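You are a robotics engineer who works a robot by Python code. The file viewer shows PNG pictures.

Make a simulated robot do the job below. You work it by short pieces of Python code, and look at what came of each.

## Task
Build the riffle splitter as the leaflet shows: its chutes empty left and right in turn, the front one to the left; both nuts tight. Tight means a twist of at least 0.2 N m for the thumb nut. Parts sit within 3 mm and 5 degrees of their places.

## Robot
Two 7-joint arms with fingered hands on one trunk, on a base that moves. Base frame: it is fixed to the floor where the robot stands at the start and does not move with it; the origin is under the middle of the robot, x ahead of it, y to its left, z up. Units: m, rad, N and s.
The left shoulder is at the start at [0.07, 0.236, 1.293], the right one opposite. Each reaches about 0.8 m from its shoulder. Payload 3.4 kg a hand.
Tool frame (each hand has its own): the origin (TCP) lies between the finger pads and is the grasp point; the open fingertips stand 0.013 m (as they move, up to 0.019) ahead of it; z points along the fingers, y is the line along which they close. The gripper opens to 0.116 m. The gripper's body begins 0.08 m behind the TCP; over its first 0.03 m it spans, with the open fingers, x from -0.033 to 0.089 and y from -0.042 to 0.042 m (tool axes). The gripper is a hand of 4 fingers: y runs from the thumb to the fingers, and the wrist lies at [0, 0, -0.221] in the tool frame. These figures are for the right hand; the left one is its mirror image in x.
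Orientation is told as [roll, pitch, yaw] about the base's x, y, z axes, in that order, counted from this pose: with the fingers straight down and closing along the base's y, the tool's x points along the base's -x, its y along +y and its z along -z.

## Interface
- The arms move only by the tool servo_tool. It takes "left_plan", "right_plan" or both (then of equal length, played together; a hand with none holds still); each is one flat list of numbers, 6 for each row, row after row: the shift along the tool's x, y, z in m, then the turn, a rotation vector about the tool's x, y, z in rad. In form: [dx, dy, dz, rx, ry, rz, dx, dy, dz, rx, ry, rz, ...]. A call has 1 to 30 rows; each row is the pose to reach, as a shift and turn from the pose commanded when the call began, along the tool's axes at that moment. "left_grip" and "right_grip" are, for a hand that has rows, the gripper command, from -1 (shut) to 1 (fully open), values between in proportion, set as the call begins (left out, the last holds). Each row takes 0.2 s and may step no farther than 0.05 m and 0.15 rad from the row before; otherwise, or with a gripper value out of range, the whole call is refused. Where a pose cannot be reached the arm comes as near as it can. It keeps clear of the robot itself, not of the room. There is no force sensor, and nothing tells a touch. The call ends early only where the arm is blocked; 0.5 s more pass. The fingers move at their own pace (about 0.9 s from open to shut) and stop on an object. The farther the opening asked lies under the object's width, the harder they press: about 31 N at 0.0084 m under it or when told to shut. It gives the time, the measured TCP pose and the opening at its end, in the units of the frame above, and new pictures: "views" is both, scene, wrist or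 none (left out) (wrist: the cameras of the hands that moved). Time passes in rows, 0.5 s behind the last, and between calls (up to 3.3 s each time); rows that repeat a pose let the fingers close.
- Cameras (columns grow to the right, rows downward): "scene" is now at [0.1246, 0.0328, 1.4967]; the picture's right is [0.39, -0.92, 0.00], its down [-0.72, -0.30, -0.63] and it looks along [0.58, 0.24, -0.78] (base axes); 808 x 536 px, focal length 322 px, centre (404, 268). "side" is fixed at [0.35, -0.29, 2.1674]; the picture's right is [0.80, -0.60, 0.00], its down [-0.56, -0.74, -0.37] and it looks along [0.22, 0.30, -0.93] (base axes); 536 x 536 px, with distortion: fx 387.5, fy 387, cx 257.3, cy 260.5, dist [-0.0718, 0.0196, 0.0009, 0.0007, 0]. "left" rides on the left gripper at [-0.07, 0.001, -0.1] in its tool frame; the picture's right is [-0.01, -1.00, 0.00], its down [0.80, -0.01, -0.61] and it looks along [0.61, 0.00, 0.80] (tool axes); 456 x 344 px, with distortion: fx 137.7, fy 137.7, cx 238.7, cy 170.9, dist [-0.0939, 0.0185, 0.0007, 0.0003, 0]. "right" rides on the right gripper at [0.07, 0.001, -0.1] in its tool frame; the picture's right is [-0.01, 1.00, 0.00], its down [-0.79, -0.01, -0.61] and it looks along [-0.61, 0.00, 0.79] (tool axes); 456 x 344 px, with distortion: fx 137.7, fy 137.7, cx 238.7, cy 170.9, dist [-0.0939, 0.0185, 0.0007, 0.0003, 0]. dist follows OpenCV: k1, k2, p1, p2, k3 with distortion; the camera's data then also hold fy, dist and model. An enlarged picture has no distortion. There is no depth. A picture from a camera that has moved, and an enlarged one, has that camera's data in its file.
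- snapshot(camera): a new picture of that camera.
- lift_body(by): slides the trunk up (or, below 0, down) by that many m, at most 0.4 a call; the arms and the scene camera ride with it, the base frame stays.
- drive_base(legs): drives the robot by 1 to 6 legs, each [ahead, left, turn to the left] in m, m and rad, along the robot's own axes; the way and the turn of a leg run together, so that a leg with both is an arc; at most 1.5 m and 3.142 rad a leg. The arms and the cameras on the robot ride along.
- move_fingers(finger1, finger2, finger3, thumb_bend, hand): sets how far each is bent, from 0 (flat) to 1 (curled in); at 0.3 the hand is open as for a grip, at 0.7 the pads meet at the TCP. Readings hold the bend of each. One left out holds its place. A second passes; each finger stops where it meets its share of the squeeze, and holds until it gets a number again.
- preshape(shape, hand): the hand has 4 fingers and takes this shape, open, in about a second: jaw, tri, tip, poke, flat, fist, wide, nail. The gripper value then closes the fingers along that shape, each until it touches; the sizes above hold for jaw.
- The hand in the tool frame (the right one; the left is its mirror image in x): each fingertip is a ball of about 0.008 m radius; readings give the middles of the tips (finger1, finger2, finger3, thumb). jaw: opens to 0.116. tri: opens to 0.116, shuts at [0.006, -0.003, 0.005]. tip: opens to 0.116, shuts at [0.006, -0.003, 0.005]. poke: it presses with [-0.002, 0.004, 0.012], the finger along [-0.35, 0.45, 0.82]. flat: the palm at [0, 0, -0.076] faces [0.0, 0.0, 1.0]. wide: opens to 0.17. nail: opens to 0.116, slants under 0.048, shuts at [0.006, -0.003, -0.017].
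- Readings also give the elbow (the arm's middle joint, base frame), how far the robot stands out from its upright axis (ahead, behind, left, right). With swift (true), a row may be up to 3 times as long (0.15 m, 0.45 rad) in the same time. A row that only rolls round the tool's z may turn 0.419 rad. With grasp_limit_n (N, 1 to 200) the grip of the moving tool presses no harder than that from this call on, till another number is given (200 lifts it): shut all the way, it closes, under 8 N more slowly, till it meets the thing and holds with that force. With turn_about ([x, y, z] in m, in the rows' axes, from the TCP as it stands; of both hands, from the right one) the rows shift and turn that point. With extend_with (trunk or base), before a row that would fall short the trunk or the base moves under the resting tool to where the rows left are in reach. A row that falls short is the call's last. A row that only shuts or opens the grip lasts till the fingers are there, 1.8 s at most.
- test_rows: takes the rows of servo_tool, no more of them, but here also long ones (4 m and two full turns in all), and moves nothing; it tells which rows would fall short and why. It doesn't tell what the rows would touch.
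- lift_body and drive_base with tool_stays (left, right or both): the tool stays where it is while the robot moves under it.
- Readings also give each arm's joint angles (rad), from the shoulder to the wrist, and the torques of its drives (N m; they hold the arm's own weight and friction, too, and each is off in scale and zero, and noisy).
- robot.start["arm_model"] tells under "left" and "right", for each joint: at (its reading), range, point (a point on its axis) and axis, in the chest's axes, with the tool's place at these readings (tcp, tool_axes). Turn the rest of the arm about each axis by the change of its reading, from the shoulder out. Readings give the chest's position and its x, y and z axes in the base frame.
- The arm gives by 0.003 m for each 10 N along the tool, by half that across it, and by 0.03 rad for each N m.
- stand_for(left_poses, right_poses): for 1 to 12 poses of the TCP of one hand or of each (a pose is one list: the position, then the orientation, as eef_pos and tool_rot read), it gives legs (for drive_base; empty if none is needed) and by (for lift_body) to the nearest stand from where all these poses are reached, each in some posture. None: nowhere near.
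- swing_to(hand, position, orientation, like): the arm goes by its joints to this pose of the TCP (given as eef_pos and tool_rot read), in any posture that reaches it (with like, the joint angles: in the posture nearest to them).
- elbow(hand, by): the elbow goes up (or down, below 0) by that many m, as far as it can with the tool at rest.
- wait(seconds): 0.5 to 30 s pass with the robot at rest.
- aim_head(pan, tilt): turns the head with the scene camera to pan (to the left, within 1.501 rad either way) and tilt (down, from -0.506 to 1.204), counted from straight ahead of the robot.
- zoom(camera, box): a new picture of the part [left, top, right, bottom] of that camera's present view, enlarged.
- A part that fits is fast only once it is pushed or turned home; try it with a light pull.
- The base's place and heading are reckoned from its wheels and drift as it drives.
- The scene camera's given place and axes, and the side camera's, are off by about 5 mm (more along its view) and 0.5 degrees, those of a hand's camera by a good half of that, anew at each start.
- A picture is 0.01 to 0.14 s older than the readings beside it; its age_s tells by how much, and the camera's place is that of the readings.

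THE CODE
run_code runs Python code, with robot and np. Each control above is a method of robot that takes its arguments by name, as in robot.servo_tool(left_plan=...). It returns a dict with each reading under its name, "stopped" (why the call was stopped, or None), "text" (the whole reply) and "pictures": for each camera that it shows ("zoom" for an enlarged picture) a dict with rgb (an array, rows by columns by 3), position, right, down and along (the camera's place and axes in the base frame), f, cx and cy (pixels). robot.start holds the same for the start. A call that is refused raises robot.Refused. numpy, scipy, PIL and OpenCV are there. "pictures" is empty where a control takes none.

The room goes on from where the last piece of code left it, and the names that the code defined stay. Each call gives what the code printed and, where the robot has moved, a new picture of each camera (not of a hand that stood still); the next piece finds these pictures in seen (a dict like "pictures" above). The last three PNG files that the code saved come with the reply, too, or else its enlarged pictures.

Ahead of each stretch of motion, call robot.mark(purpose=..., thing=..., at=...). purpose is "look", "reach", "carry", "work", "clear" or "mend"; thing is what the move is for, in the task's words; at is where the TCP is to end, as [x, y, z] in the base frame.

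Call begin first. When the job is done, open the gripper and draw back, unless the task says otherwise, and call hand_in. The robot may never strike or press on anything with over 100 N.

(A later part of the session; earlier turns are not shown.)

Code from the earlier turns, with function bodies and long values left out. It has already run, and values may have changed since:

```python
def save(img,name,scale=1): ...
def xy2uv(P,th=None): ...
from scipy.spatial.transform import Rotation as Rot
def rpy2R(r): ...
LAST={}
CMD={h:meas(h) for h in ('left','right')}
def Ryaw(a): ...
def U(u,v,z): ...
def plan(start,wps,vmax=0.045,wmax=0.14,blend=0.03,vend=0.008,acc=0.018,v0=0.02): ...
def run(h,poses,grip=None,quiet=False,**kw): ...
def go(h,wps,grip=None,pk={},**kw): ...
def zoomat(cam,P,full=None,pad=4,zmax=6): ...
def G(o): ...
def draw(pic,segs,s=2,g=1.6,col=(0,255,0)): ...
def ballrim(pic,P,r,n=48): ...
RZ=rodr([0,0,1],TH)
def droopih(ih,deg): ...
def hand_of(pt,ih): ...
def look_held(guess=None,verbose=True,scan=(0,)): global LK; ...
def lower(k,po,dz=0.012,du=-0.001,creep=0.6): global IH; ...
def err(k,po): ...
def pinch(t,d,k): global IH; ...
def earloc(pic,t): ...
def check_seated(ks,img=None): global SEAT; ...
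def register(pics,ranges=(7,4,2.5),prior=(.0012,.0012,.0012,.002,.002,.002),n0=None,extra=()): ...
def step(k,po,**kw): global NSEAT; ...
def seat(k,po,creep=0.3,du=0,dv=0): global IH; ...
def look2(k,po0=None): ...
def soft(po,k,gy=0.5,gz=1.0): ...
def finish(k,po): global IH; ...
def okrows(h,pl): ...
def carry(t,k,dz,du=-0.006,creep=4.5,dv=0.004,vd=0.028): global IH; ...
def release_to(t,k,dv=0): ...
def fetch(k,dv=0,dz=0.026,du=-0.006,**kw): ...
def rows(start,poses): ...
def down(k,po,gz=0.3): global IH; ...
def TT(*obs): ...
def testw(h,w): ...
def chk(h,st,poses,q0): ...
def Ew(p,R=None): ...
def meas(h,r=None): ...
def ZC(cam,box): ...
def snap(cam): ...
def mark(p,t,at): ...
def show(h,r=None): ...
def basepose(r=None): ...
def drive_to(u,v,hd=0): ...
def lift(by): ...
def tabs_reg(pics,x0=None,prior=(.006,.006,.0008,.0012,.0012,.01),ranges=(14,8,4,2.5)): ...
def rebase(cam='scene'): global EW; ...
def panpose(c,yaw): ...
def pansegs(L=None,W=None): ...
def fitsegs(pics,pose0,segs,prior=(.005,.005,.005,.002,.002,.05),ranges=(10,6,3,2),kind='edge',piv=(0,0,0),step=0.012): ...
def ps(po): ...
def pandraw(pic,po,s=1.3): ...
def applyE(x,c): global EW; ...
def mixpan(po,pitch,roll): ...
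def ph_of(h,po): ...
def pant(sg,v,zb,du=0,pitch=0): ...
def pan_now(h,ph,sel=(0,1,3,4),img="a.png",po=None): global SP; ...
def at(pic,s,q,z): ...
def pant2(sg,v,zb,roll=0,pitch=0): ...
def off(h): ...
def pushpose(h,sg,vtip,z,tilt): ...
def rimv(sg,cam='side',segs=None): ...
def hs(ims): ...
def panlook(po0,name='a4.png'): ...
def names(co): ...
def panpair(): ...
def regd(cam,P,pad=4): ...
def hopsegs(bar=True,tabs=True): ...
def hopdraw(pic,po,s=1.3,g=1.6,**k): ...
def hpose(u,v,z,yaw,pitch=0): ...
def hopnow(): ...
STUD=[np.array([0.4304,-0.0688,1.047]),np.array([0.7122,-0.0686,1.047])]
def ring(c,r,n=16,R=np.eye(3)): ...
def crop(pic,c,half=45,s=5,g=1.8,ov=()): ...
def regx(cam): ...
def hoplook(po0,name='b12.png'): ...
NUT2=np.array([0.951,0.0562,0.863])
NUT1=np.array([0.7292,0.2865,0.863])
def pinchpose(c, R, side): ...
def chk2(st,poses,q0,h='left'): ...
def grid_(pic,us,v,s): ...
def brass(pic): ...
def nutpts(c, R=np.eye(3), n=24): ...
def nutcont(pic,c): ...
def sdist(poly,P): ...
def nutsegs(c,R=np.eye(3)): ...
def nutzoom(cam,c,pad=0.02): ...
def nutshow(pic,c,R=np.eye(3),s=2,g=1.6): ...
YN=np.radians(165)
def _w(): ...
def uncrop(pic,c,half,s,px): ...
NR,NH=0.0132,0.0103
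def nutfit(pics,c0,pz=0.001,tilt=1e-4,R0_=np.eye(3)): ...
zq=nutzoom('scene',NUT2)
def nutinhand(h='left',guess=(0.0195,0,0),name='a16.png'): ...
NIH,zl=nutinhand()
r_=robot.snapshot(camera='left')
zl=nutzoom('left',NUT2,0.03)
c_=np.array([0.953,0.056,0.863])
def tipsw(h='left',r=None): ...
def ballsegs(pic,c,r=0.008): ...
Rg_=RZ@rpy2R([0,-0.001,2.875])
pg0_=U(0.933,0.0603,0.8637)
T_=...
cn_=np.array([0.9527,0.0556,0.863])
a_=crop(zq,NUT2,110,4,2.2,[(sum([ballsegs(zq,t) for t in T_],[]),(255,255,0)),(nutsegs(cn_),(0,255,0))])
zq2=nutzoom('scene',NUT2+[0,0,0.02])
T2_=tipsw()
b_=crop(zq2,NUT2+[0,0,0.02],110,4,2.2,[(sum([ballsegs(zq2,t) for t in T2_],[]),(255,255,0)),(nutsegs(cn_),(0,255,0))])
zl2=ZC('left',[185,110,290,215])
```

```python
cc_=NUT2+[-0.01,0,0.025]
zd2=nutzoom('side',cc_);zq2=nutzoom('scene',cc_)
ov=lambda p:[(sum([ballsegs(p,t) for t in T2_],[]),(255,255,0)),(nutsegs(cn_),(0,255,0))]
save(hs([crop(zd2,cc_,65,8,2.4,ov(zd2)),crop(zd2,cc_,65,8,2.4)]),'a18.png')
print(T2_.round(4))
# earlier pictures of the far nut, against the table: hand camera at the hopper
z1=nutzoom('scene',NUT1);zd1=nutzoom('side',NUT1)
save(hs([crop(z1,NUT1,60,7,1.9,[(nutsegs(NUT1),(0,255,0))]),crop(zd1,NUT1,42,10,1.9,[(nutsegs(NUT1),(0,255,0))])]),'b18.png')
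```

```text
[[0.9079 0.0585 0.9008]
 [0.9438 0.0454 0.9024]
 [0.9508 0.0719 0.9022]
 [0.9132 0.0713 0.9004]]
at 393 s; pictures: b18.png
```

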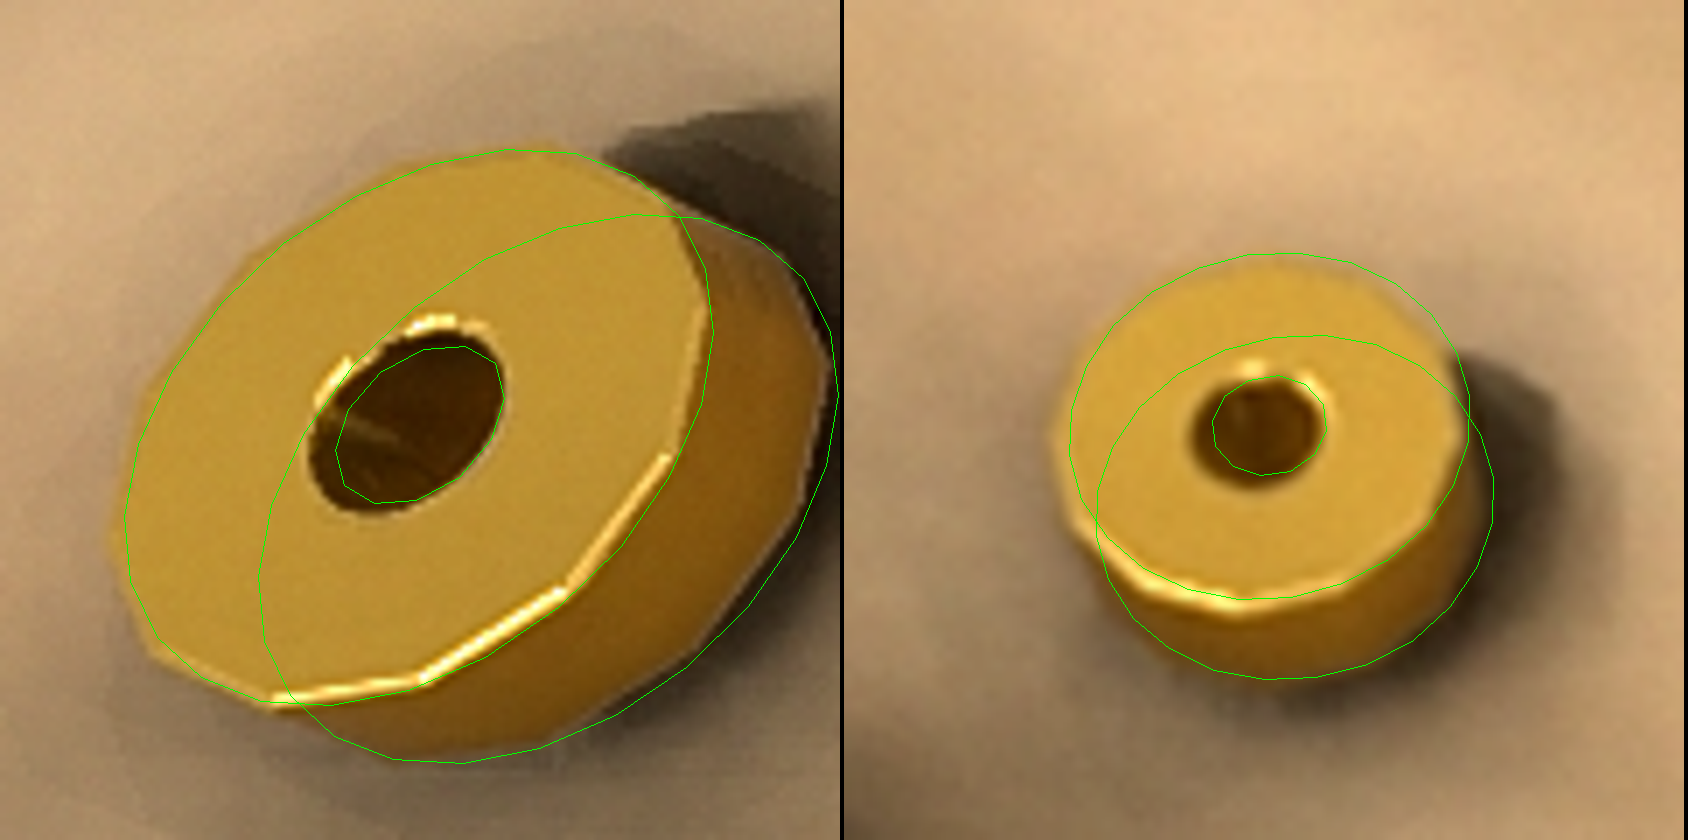

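```python
save(hs([crop(zd2,cc_,60,8,2.4,ov(zd2)),crop(zd2,cc_,60,8,2.4)]),'a18.png')
```

```text
at 393 s; pictures: a18.png
```

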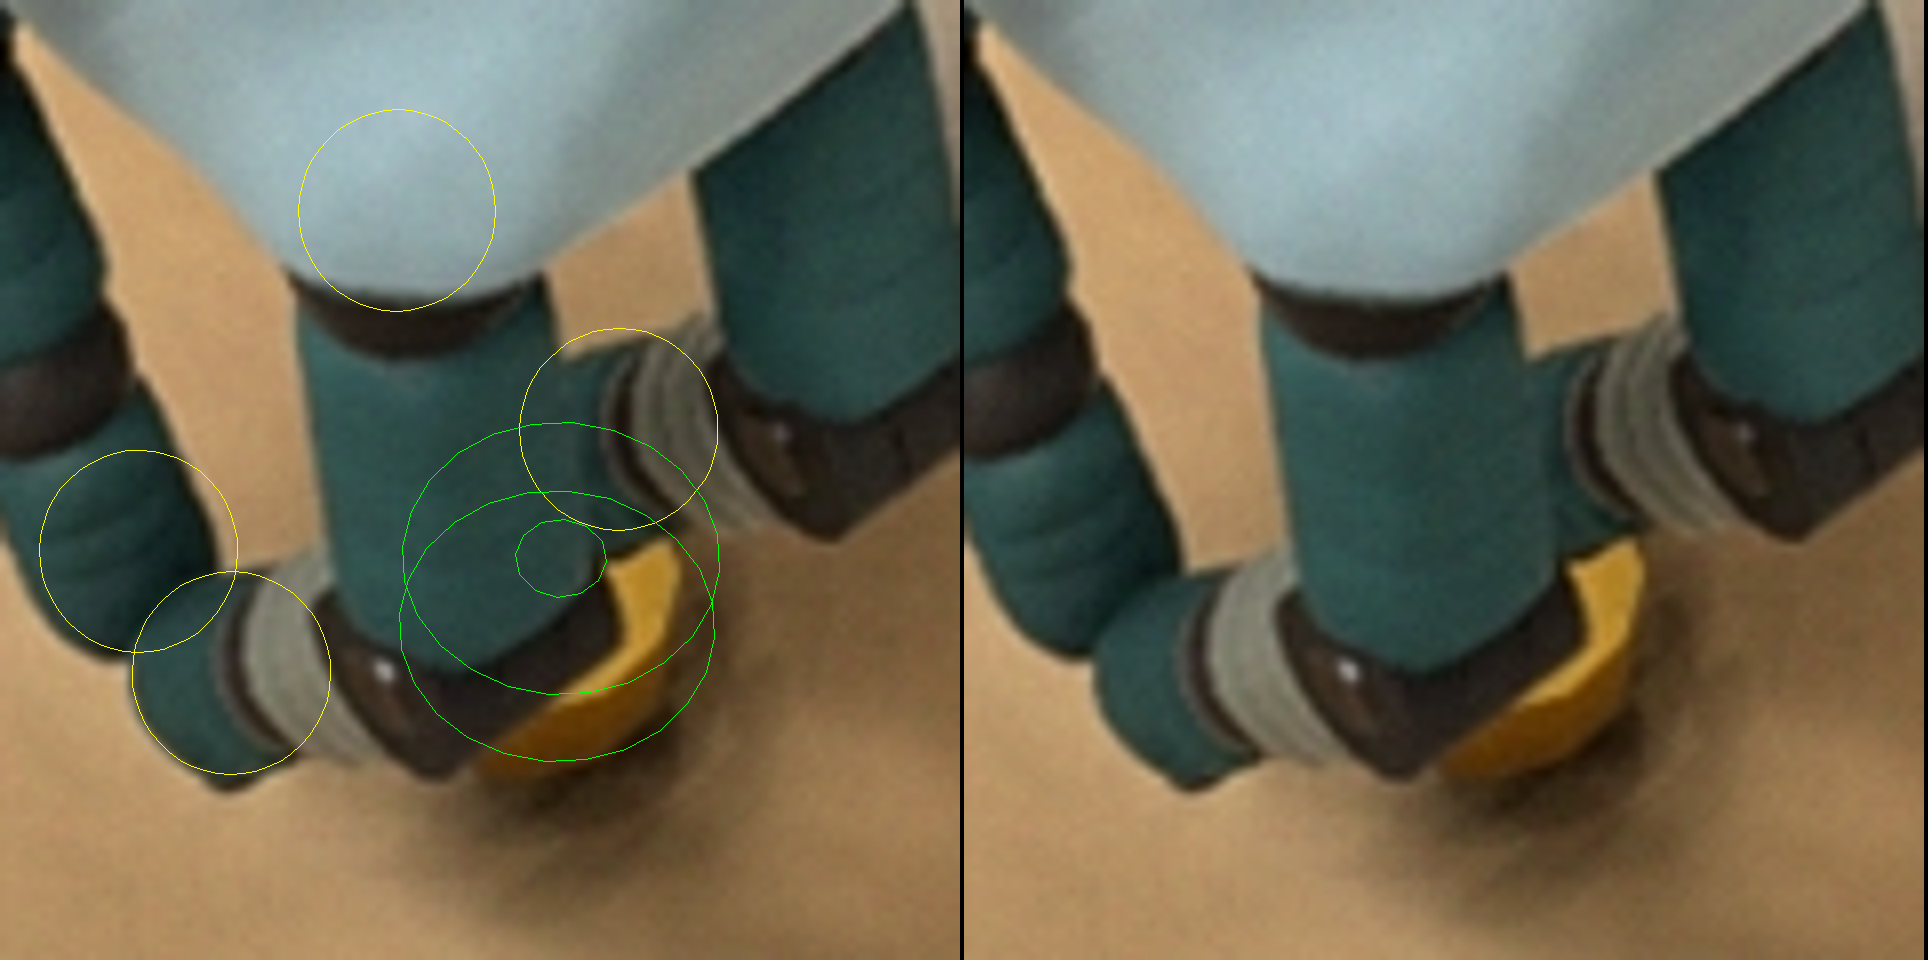

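```python
pg_=pinchpose([0.9515,0.0562,0.8603],Ryaw(YN),+1)
mark('mend','thumb nut',pg_[0])
o_=RZ@[0.0063,0.0015,-0.0035]
go('left',[(pg_[0]+o_+[0,0,0.03],pg_[1],0.008),(pg_[0]+o_,pg_[1],0.012)],grip=G(0.037),pk=dict(v0=0.004,vend=0.003))
print(xy2uv(meas('left')[0]-pg_[0]),LAST['left_fingertips'],LAST['left_joint torques'])
zl=nutzoom('left',NUT2,0.03);c3_,_,i_=nutfit([zl],np.array([0.951,0.056,0.865]),1e-2);print(c3_,i_,ph_of('left',(c3_,np.eye(3)))[0])
a_=nutshow(zl,c3_)
run('left',[CMD['left']]*7,grip=-1)
print(LAST['left_fingertips'],LAST['left_bend'],LAST['left_joint torques'])
zl=nutzoom('left',NUT2,0.03)
save(hs([a_,nutshow(zl,c3_)]),'a16.png')
save(hs([crop(nutzoom('scene',NUT2),NUT2,110,4,2.2),crop(nutzoom('side',NUT2),NUT2,60,7,2.2)]),'b16.png')
```

```text
left t 394.2 uvz [0.9345 0.0613 0.8643] rot [-0.001 -0.002  2.877] err mm [-5.1 -1.3  3. ] rerr [ 0.001  0.002 -0.003] open 0.0368 q [ 1.27  0.55 -1.88  0.8  -1.43  1.06  1.89] chestz 1.3105
[ 0.0012  0.0002 -0.0005] [[-0.0189, 0.0276, 0.0055], [0.0183, 0.026, 0.0056], [0.0187, -0.0255, 0.0049], [-0.0181, -0.0259, 0.0038]] [13.35, 1.65, 3.1, -1.98, -0.02, -0.05, 0.11]
[0.9541 0.0565 0.8634] 0.98 [ 0.0202 -0.0005  0.0009]
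left t 396.9 uvz [0.9347 0.0615 0.863 ] rot [-0.003 -0.002  2.877] err mm [-4.9 -1.   1.7] rerr [ 0.003  0.002 -0.003] open 0.0079 q [ 1.27  0.55 -1.88  0.81 -1.44  1.06  1.9 ] chestz 1.3113
[[-0.0192, 0.0037, 0.0033], [0.0186, 0.0167, 0.0042], [0.0194, -0.0167, 0.0037], [-0.0183, -0.0048, 0.0031]] [0.72, 0.64, 0.64, 0.74] [14.06, 1.39, 3.16, -1.73, 0.04, 0.04, 0.06]
at 401 s; pictures: scene, left, side, a16.png, b16.png
```

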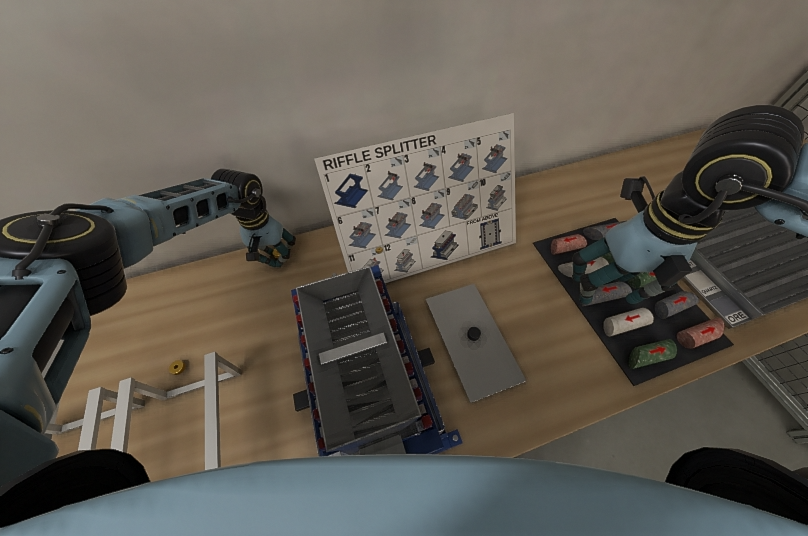

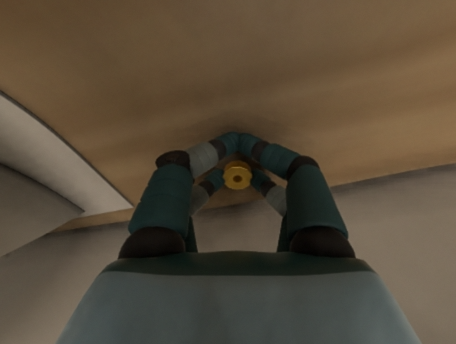

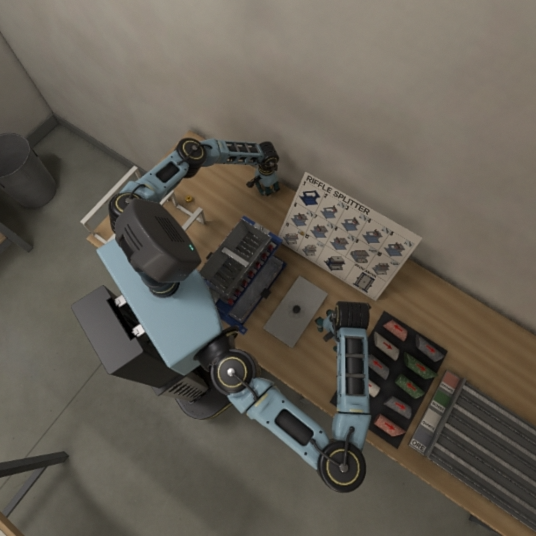

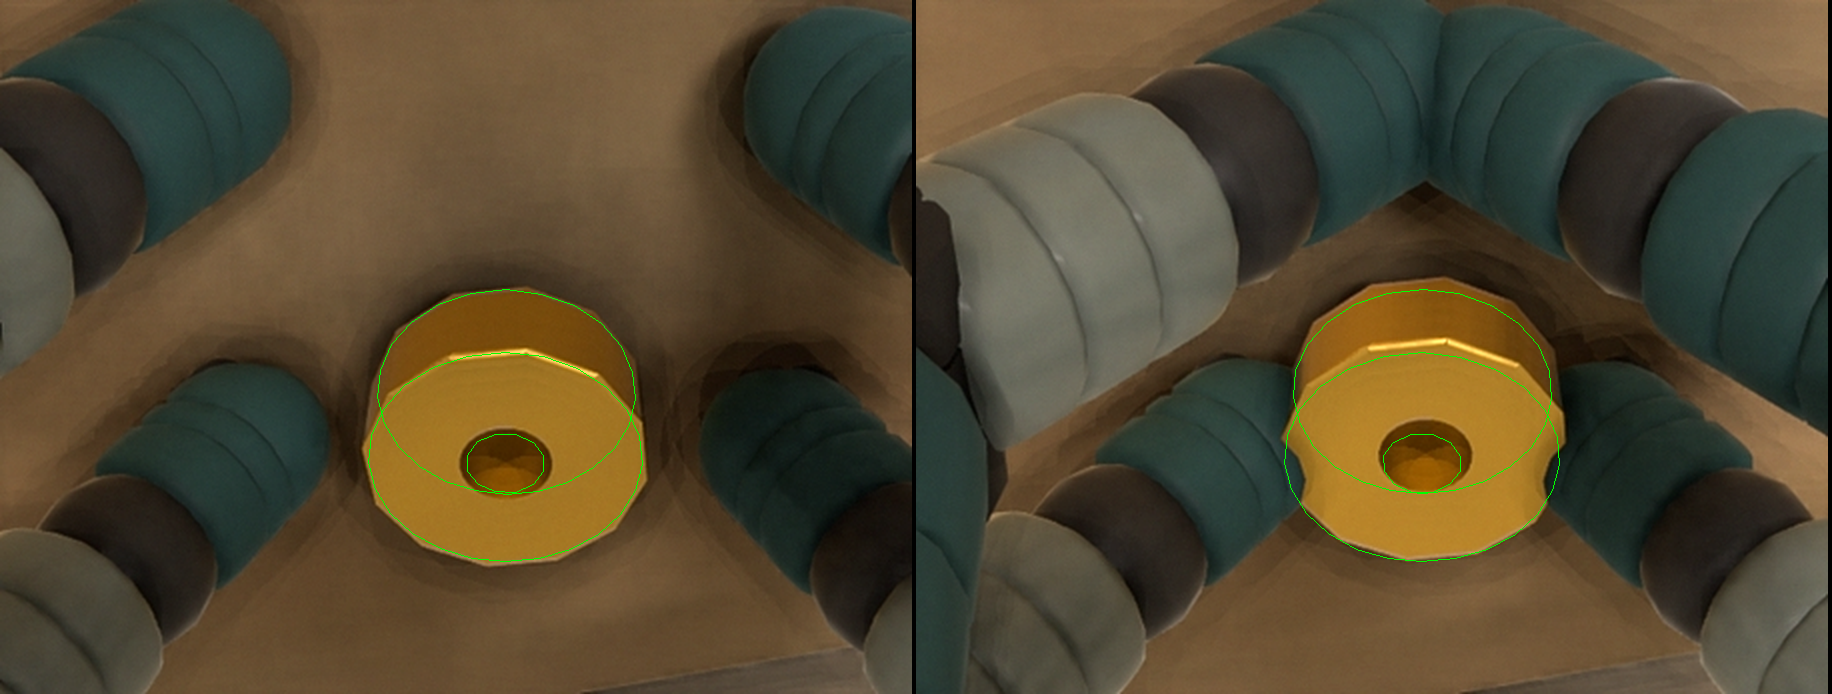

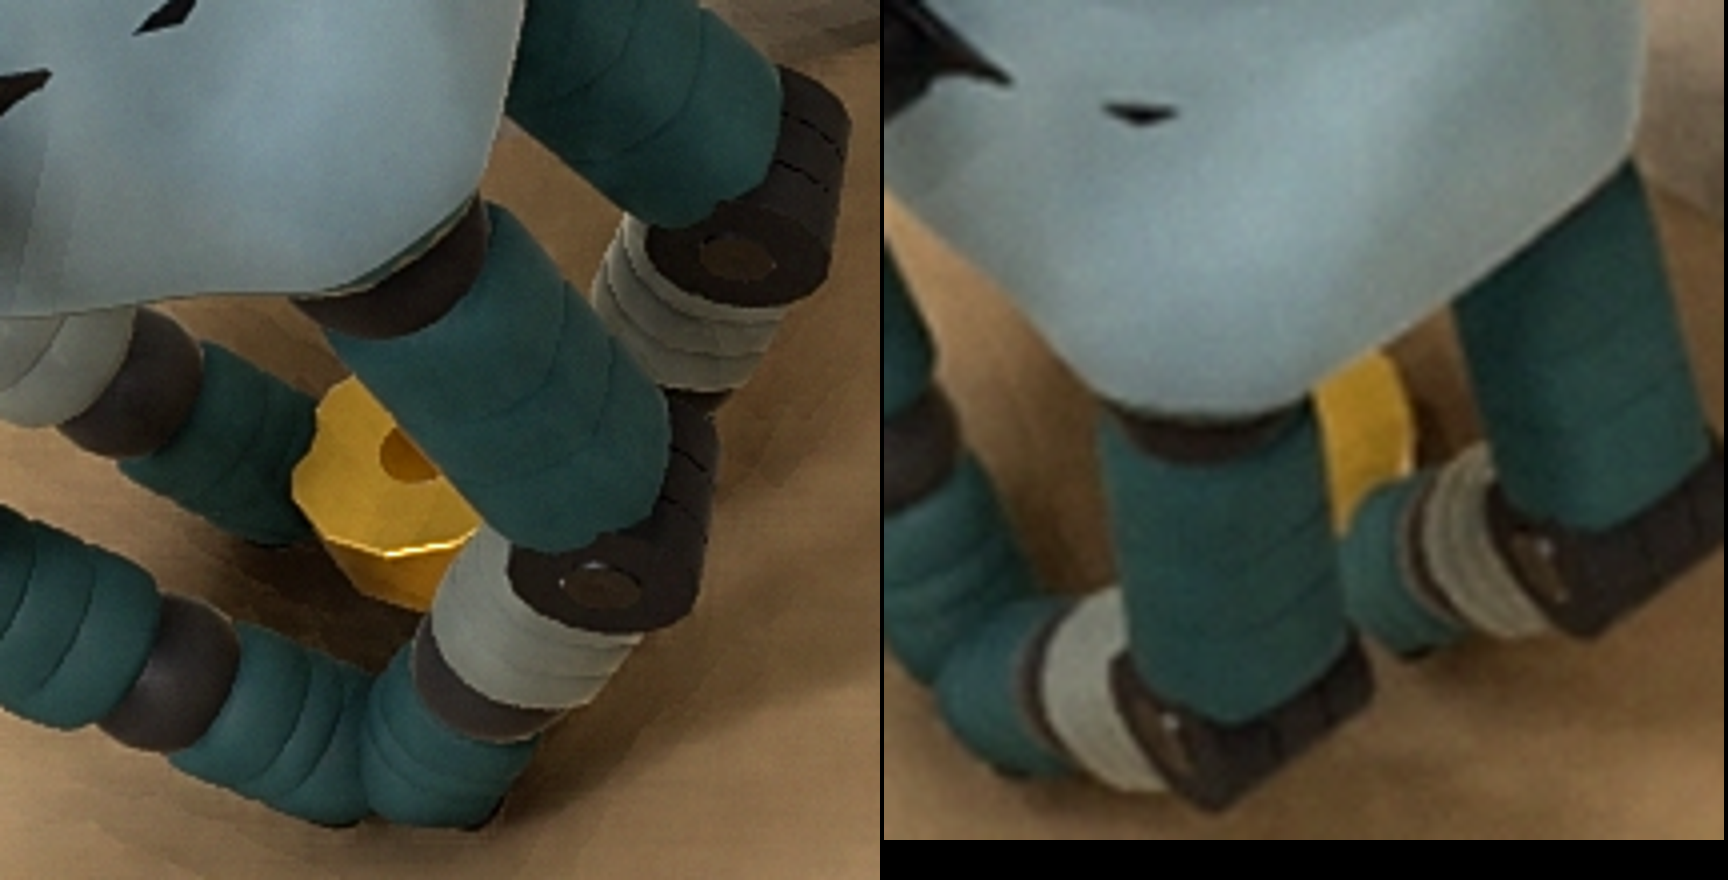

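```python
mark('carry','thumb nut',U(0.731,-0.0686,1.06))
go('left',[(CMD['left'][0]+RZ@[-0.005,0,0.045],CMD['left'][1],0.015)],pk=dict(v0=0.004,vend=0.015,acc=0.008))
NIH,zl=nutinhand()
print(LAST['left_fingertips'])
c_=xy2uv(meas('left')[0]+meas('left')[1]@NIH[0])
save(hs([crop(nutzoom('scene',c_),c_,110,4,1.8),crop(nutzoom('side',c_),c_,80,5,1.8)]),'b16.png')
```

```text
left t 403.5 uvz [0.9308 0.0606 0.9084] rot [-0.003  0.     2.877] err mm [-3.8 -2.   2.1] rerr [ 0.003  0.    -0.003] open 0.0079 q [ 1.38  0.65 -1.89  1.   -1.47  1.13  1.99] chestz 1.3112
nut [0.9494 0.0551 0.9078] axis [-0.042  0.028  0.999] 0.82 in hand [0.0194 0.0004 0.0006] [-0.048 -0.019 -0.999]
[[-0.0192, 0.0037, 0.0033], [0.0186, 0.0167, 0.0042], [0.0194, -0.0167, 0.0037], [-0.0183, -0.0048, 0.0031]]
at 407 s; pictures: scene, left, side, a16.png, b16.png
```

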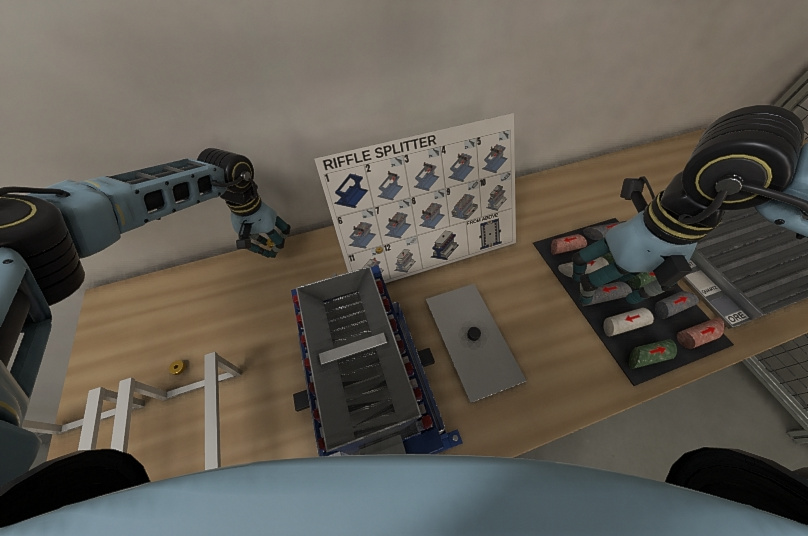

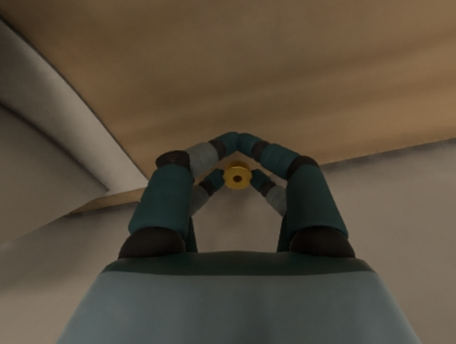

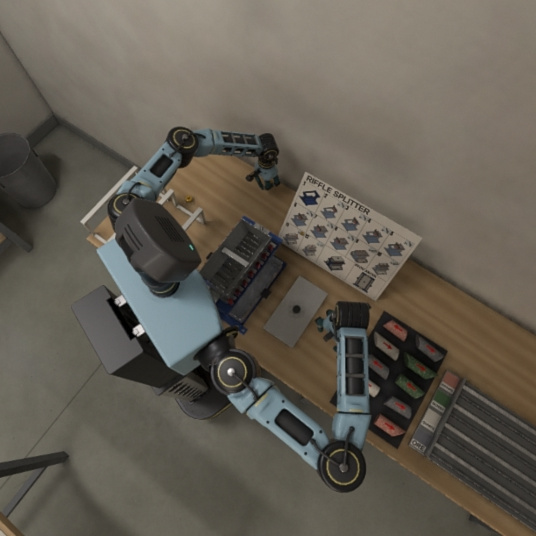

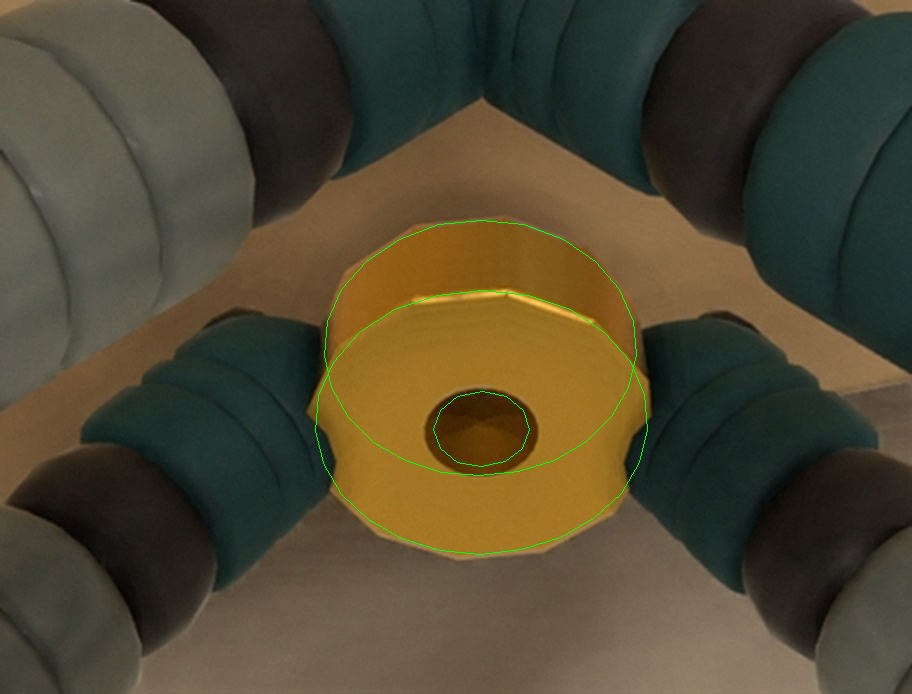

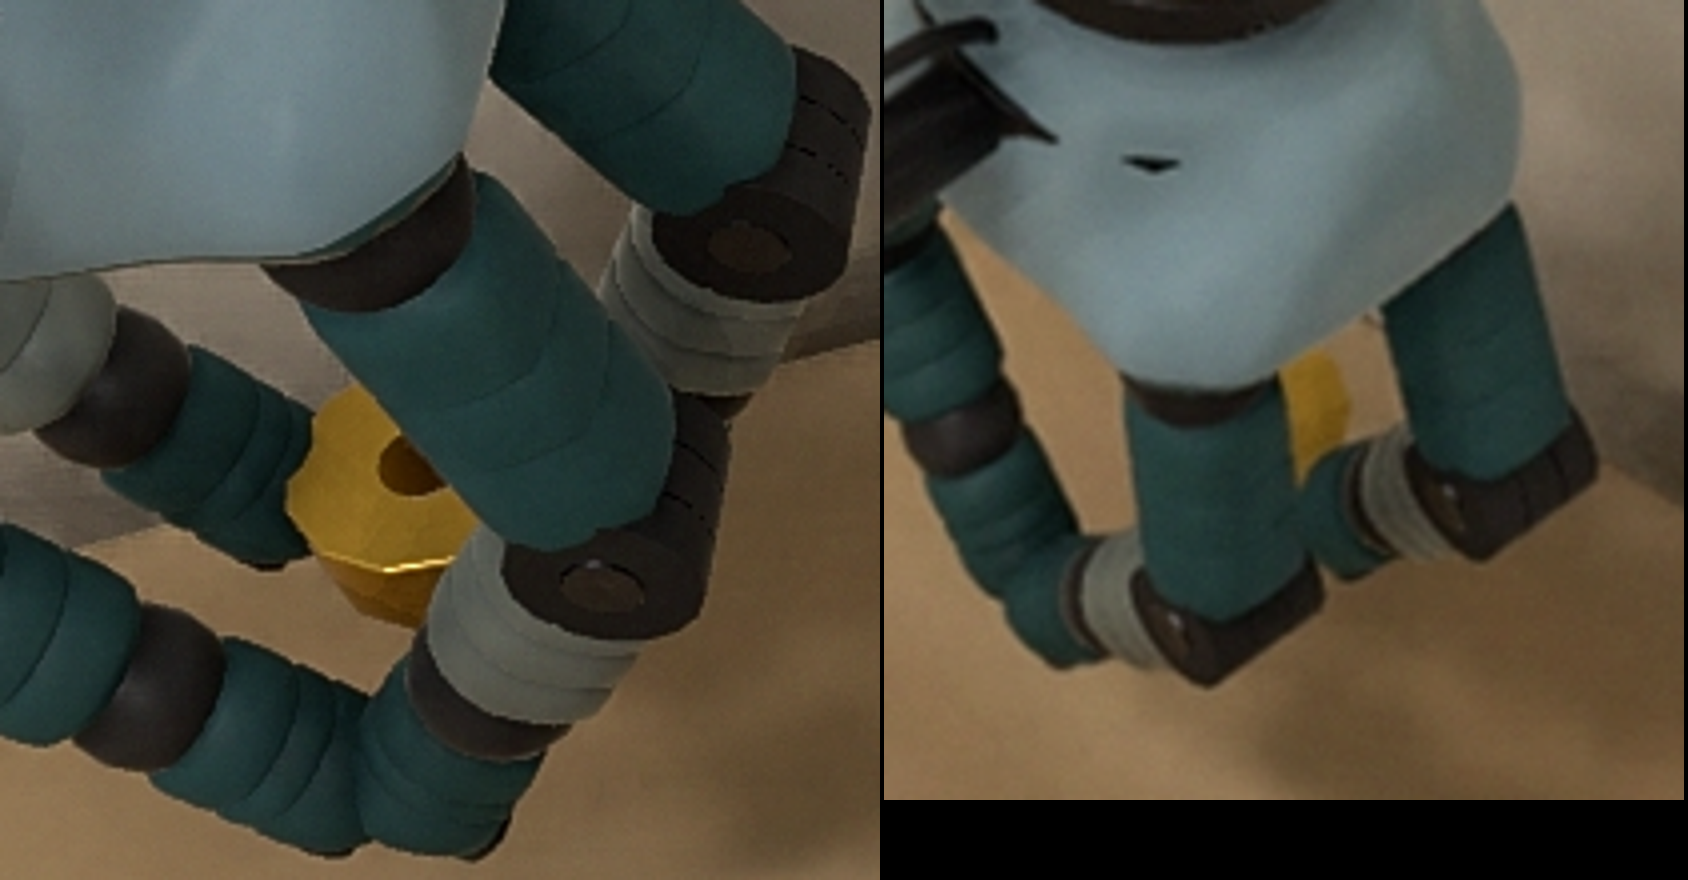

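```python
NIN=np.array([0.0194,0.0004,0.0006])
def nutpose(c,yaw,ih=None,tilt=0):  # hand pose that puts the nut's top centre at c; tilt: about the pinch line
    R=Ryaw(np.radians(yaw))@Rot.from_rotvec([0,np.radians(tilt),0]).as_matrix();return (U(*c)-R@(NIN if ih is None else ih),R)
def _w():
    o=RZ@[0.004,0.002,-0.0015]
    w=[nutpose(*a) for a in(((0.905,0.07,1.0),140),((0.81,0.02,1.10),65),((0.725,-0.064,1.10),22),((0.7122,-0.0686,1.076),20))]
    w=[(p+o,R,v) for (p,R),v in zip(w,(0.035,0.04,0.035,0.012))]
    okrows('left',plan(CMD['left'],w));return w
mark('carry','thumb nut',nutpose((0.7122,-0.0686,1.058),20)[0])
go('left',_w(),pk=dict(blend=0.04,v0=0.012,vend=0.005,wmax=0.14))
NIH,zl=nutinhand()
zl=zoomat('left',[STUD[1]+[a*0.03,b*0.03,c] for a in(1,-1) for b in(1,-1) for c in(-0.02,0.02)])
def studsegs(k,c=None):
    c=STUD[k] if c is None else c
    return ring(c,0.003)+ring(c-[0,0,0.001],0.004)+ring(c-[0,0,0.0185],0.0046)
c_=xy2uv(meas('left')[0]+meas('left')[1]@NIH[0])
save(draw(zl,studsegs(1),2.4,1.8),'a19.png')
zd=nutzoom('side',STUD[1]);zq=nutzoom('scene',STUD[1])
save(hs([crop(p_,STUD[1]+[0,0,0.01],h_,s_,1.9,[(studsegs(1),(255,0,0)),(nutsegs(c_),(0,255,0))]) for p_,h_,s_ in((zd,70,6),(zq,120,4))]),'b19.png')
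```

```text
left t 414.2 uvz [ 0.7281 -0.0613  1.0776] rot [ 0.005 -0.007  0.346] err mm [-6.4 -1.   2.5] rerr [ 0.008 -0.002 -0.003] open 0.0079 q [ 1.76  0.76 -1.81  2.01 -1.5   1.42  0.33] chestz 1.3075
nut [ 0.7104 -0.0696  1.0718] axis [0.074 0.07  0.995] 0.49 in hand [ 0.0195 -0.0018  0.0056] [-0.1    0.046 -0.994]
at 420 s; pictures: scene, left, side, a16.png, a19.png, b19.png
```

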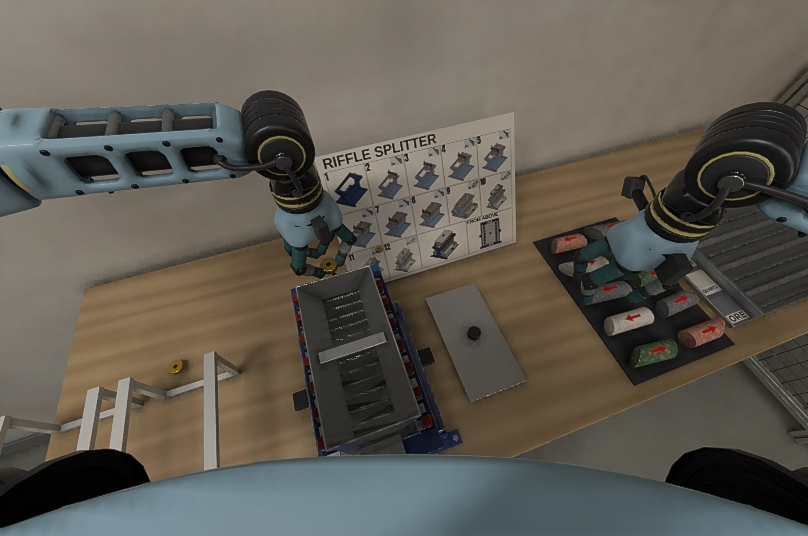

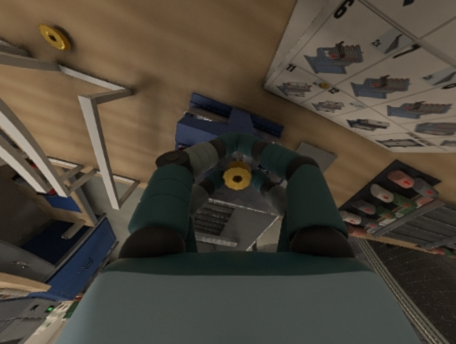

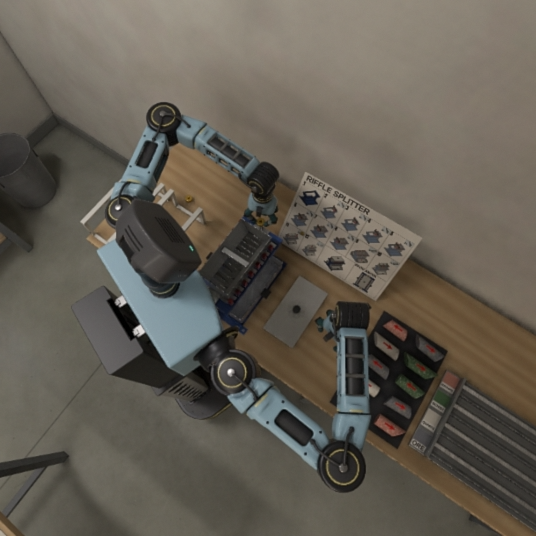

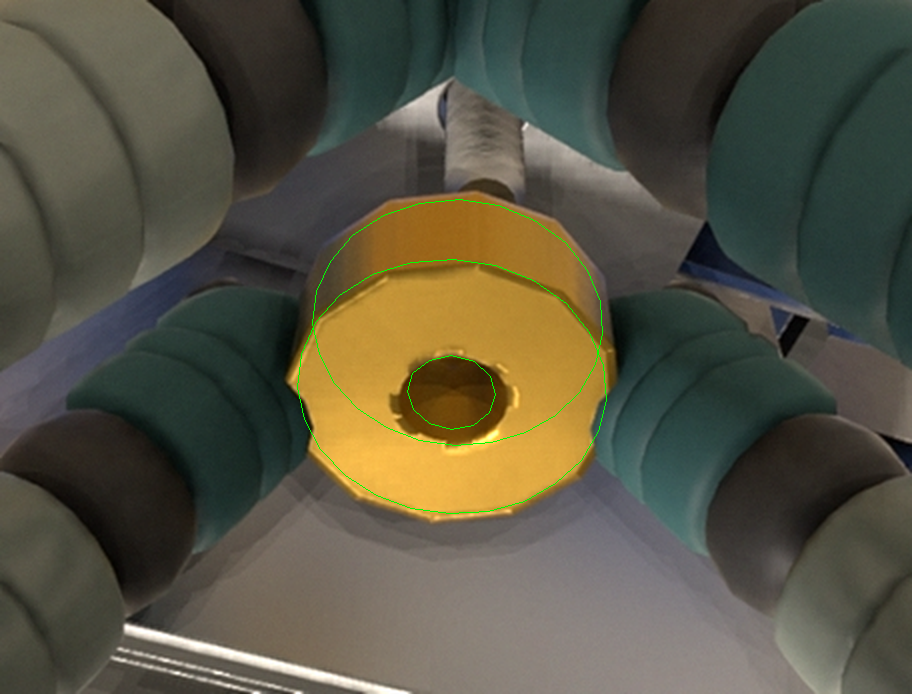

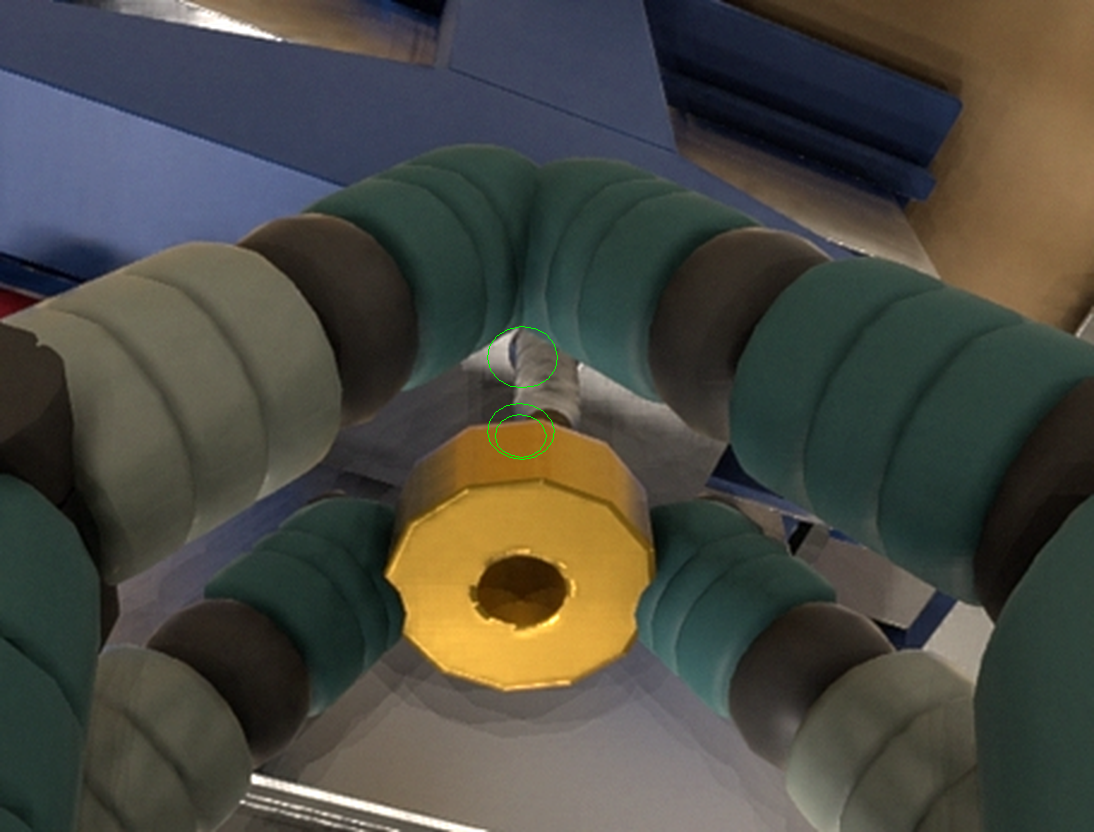

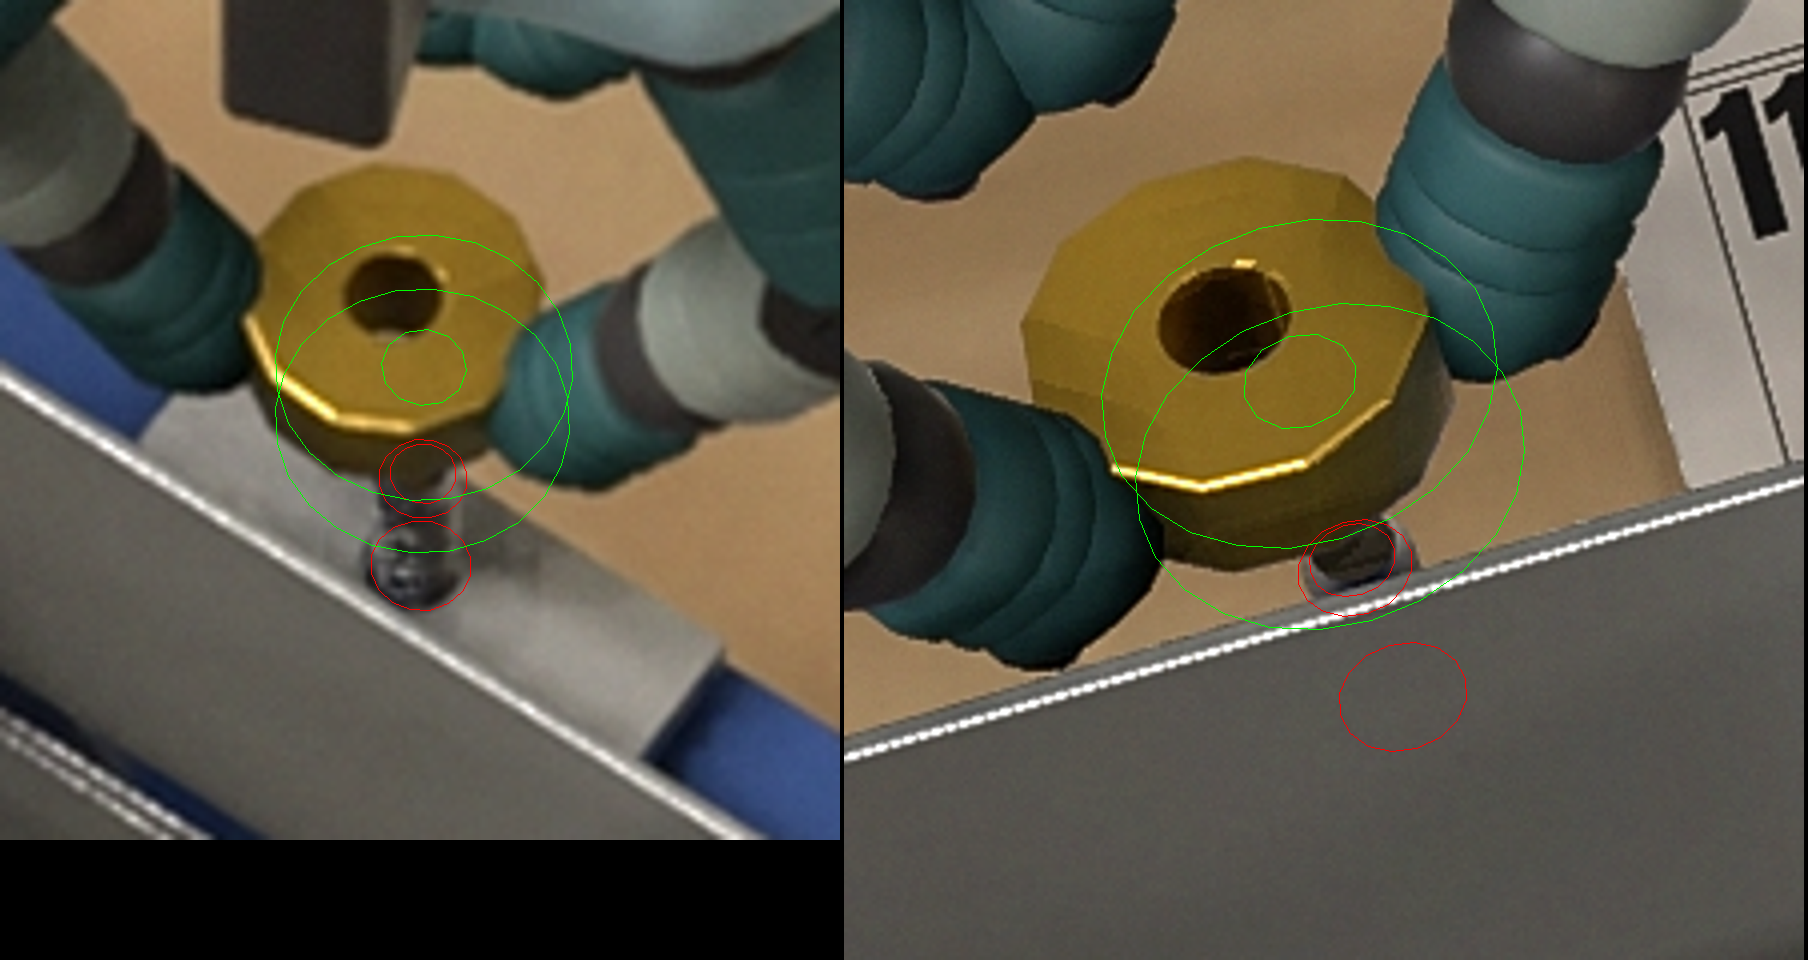

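```python
cz_=STUD[1]+[0,0,0.01]
def UC(pic,half,s,px,c=None): return (pic,1,uncrop(pic,cz_ if c is None else c,half,s,px))
print('hole',TT(UC(zd,70,6,(394,291)),UC(zq,120,4,(381,318)),(zl,2.4,(521,591))))
print('hole far cams',TT(UC(zd,70,6,(394,291)),UC(zq,120,4,(381,318))))
print('stud scene',at(*UC(zq,120,4,(513,556)),1.047),'side base',at(*UC(zd,70,6,(413,563)),1.0285),'wrist',at(zl,2.4,(548,428),1.047),at(zl,2.4,(545,348),1.0285))
for z_ in(1.072,1.075,1.078,1.081):
    print(z_,at(*UC(zd,70,6,(394,291)),z_),at(*UC(zq,120,4,(381,318)),z_),at(zl,2.4,(521,591),z_))
print(LAST['left_fingertips'],xy2uv(meas('left')[0]+meas('left')[1]@NIN))
```

```text
hole (array([ 0.7132, -0.0665,  1.0775]), [0.0018, 0.0003, 0.0021])
hole far cams (array([ 0.7108, -0.0661,  1.0811]), [0.0004, 0.0004])
stud scene [ 0.7124 -0.069   1.047 ] side base [ 0.712  -0.0678  1.0285] wrist [ 0.7144 -0.0712  1.047 ] [ 0.7146 -0.0708  1.0285]
1.072 [ 0.715  -0.0631  1.072 ] [ 0.717  -0.0659  1.072 ] [ 0.7097 -0.0699  1.072 ]
1.075 [ 0.7137 -0.064   1.075 ] [ 0.7148 -0.0661  1.075 ] [ 0.7122 -0.069   1.075 ]
1.078 [ 0.7124 -0.0649  1.078 ] [ 0.7126 -0.0663  1.078 ] [ 0.7146 -0.0682  1.078 ]
1.081 [ 0.7111 -0.0658  1.081 ] [ 0.7104 -0.0665  1.081 ] [ 0.717  -0.0673  1.081 ]
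[[-0.0192, 0.0037, 0.0033], [0.0186, 0.0167, 0.0042], [0.0194, -0.0167, 0.0037], [-0.0183, -0.0048, 0.0031]] [ 0.7097 -0.0675  1.0769]
at 420 s; pictures: none, as the robot has not moved
```

```python
m0_=meas('left')[0];p_,R_=CMD['left']
go('left',[(p_+RZ@[-0.0002,-0.003,-0.008],R_,0.006),(p_+RZ@[-0.0002,-0.003,-0.016],R_,0.005)],pk=dict(v0=0.004,vend=0.002,blend=0.006))
d_=xy2uv(meas('left')[0]-m0_);print(d_)
def nutviews(cn,k=1,name='b19.png',cams=('side','scene'),extra=()):
    global zl,zd,zq,cz_
    cz_=STUD[k]+[0,0,0.005]
    zl=zoomat('left',[STUD[k]+[a*0.024,b*0.024,c] for a in(1,-1) for b in(1,-1) for c in(-0.012,0.012)])
    zd=nutzoom('side',STUD[k]);zq=nutzoom('scene',STUD[k])
    ov=[(studsegs(k),(255,0,0)),(ring(cn,NR,24)+ring(cn,0.0044),(0,255,0))]+list(extra)
    save(draw(zl,ring(cn,NR,24)+ring(cn,0.0044),2.4,1.5),'a19.png')
    save(hs([crop(p_,cz_,h_,s_,1.9,ov) for p_,h_,s_ in((zd,70,6),(zq,120,4))]),name)
cn_=np.array([0.7124,-0.0658,1.078])+d_
nutviews(cn_)
```

```text
left t 423.1 uvz [ 0.73   -0.0646  1.0629] rot [ 0.003 -0.007  0.346] err mm [-4.4 -1.2  3.8] rerr [ 0.007 -0.004 -0.003] open 0.0079 q [ 1.73  0.74 -1.82  1.99 -1.53  1.4   0.34] chestz 1.3075
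[ 0.0019 -0.0032 -0.0147]
at 426 s; pictures: scene, left, side, a19.png, b19.png
```

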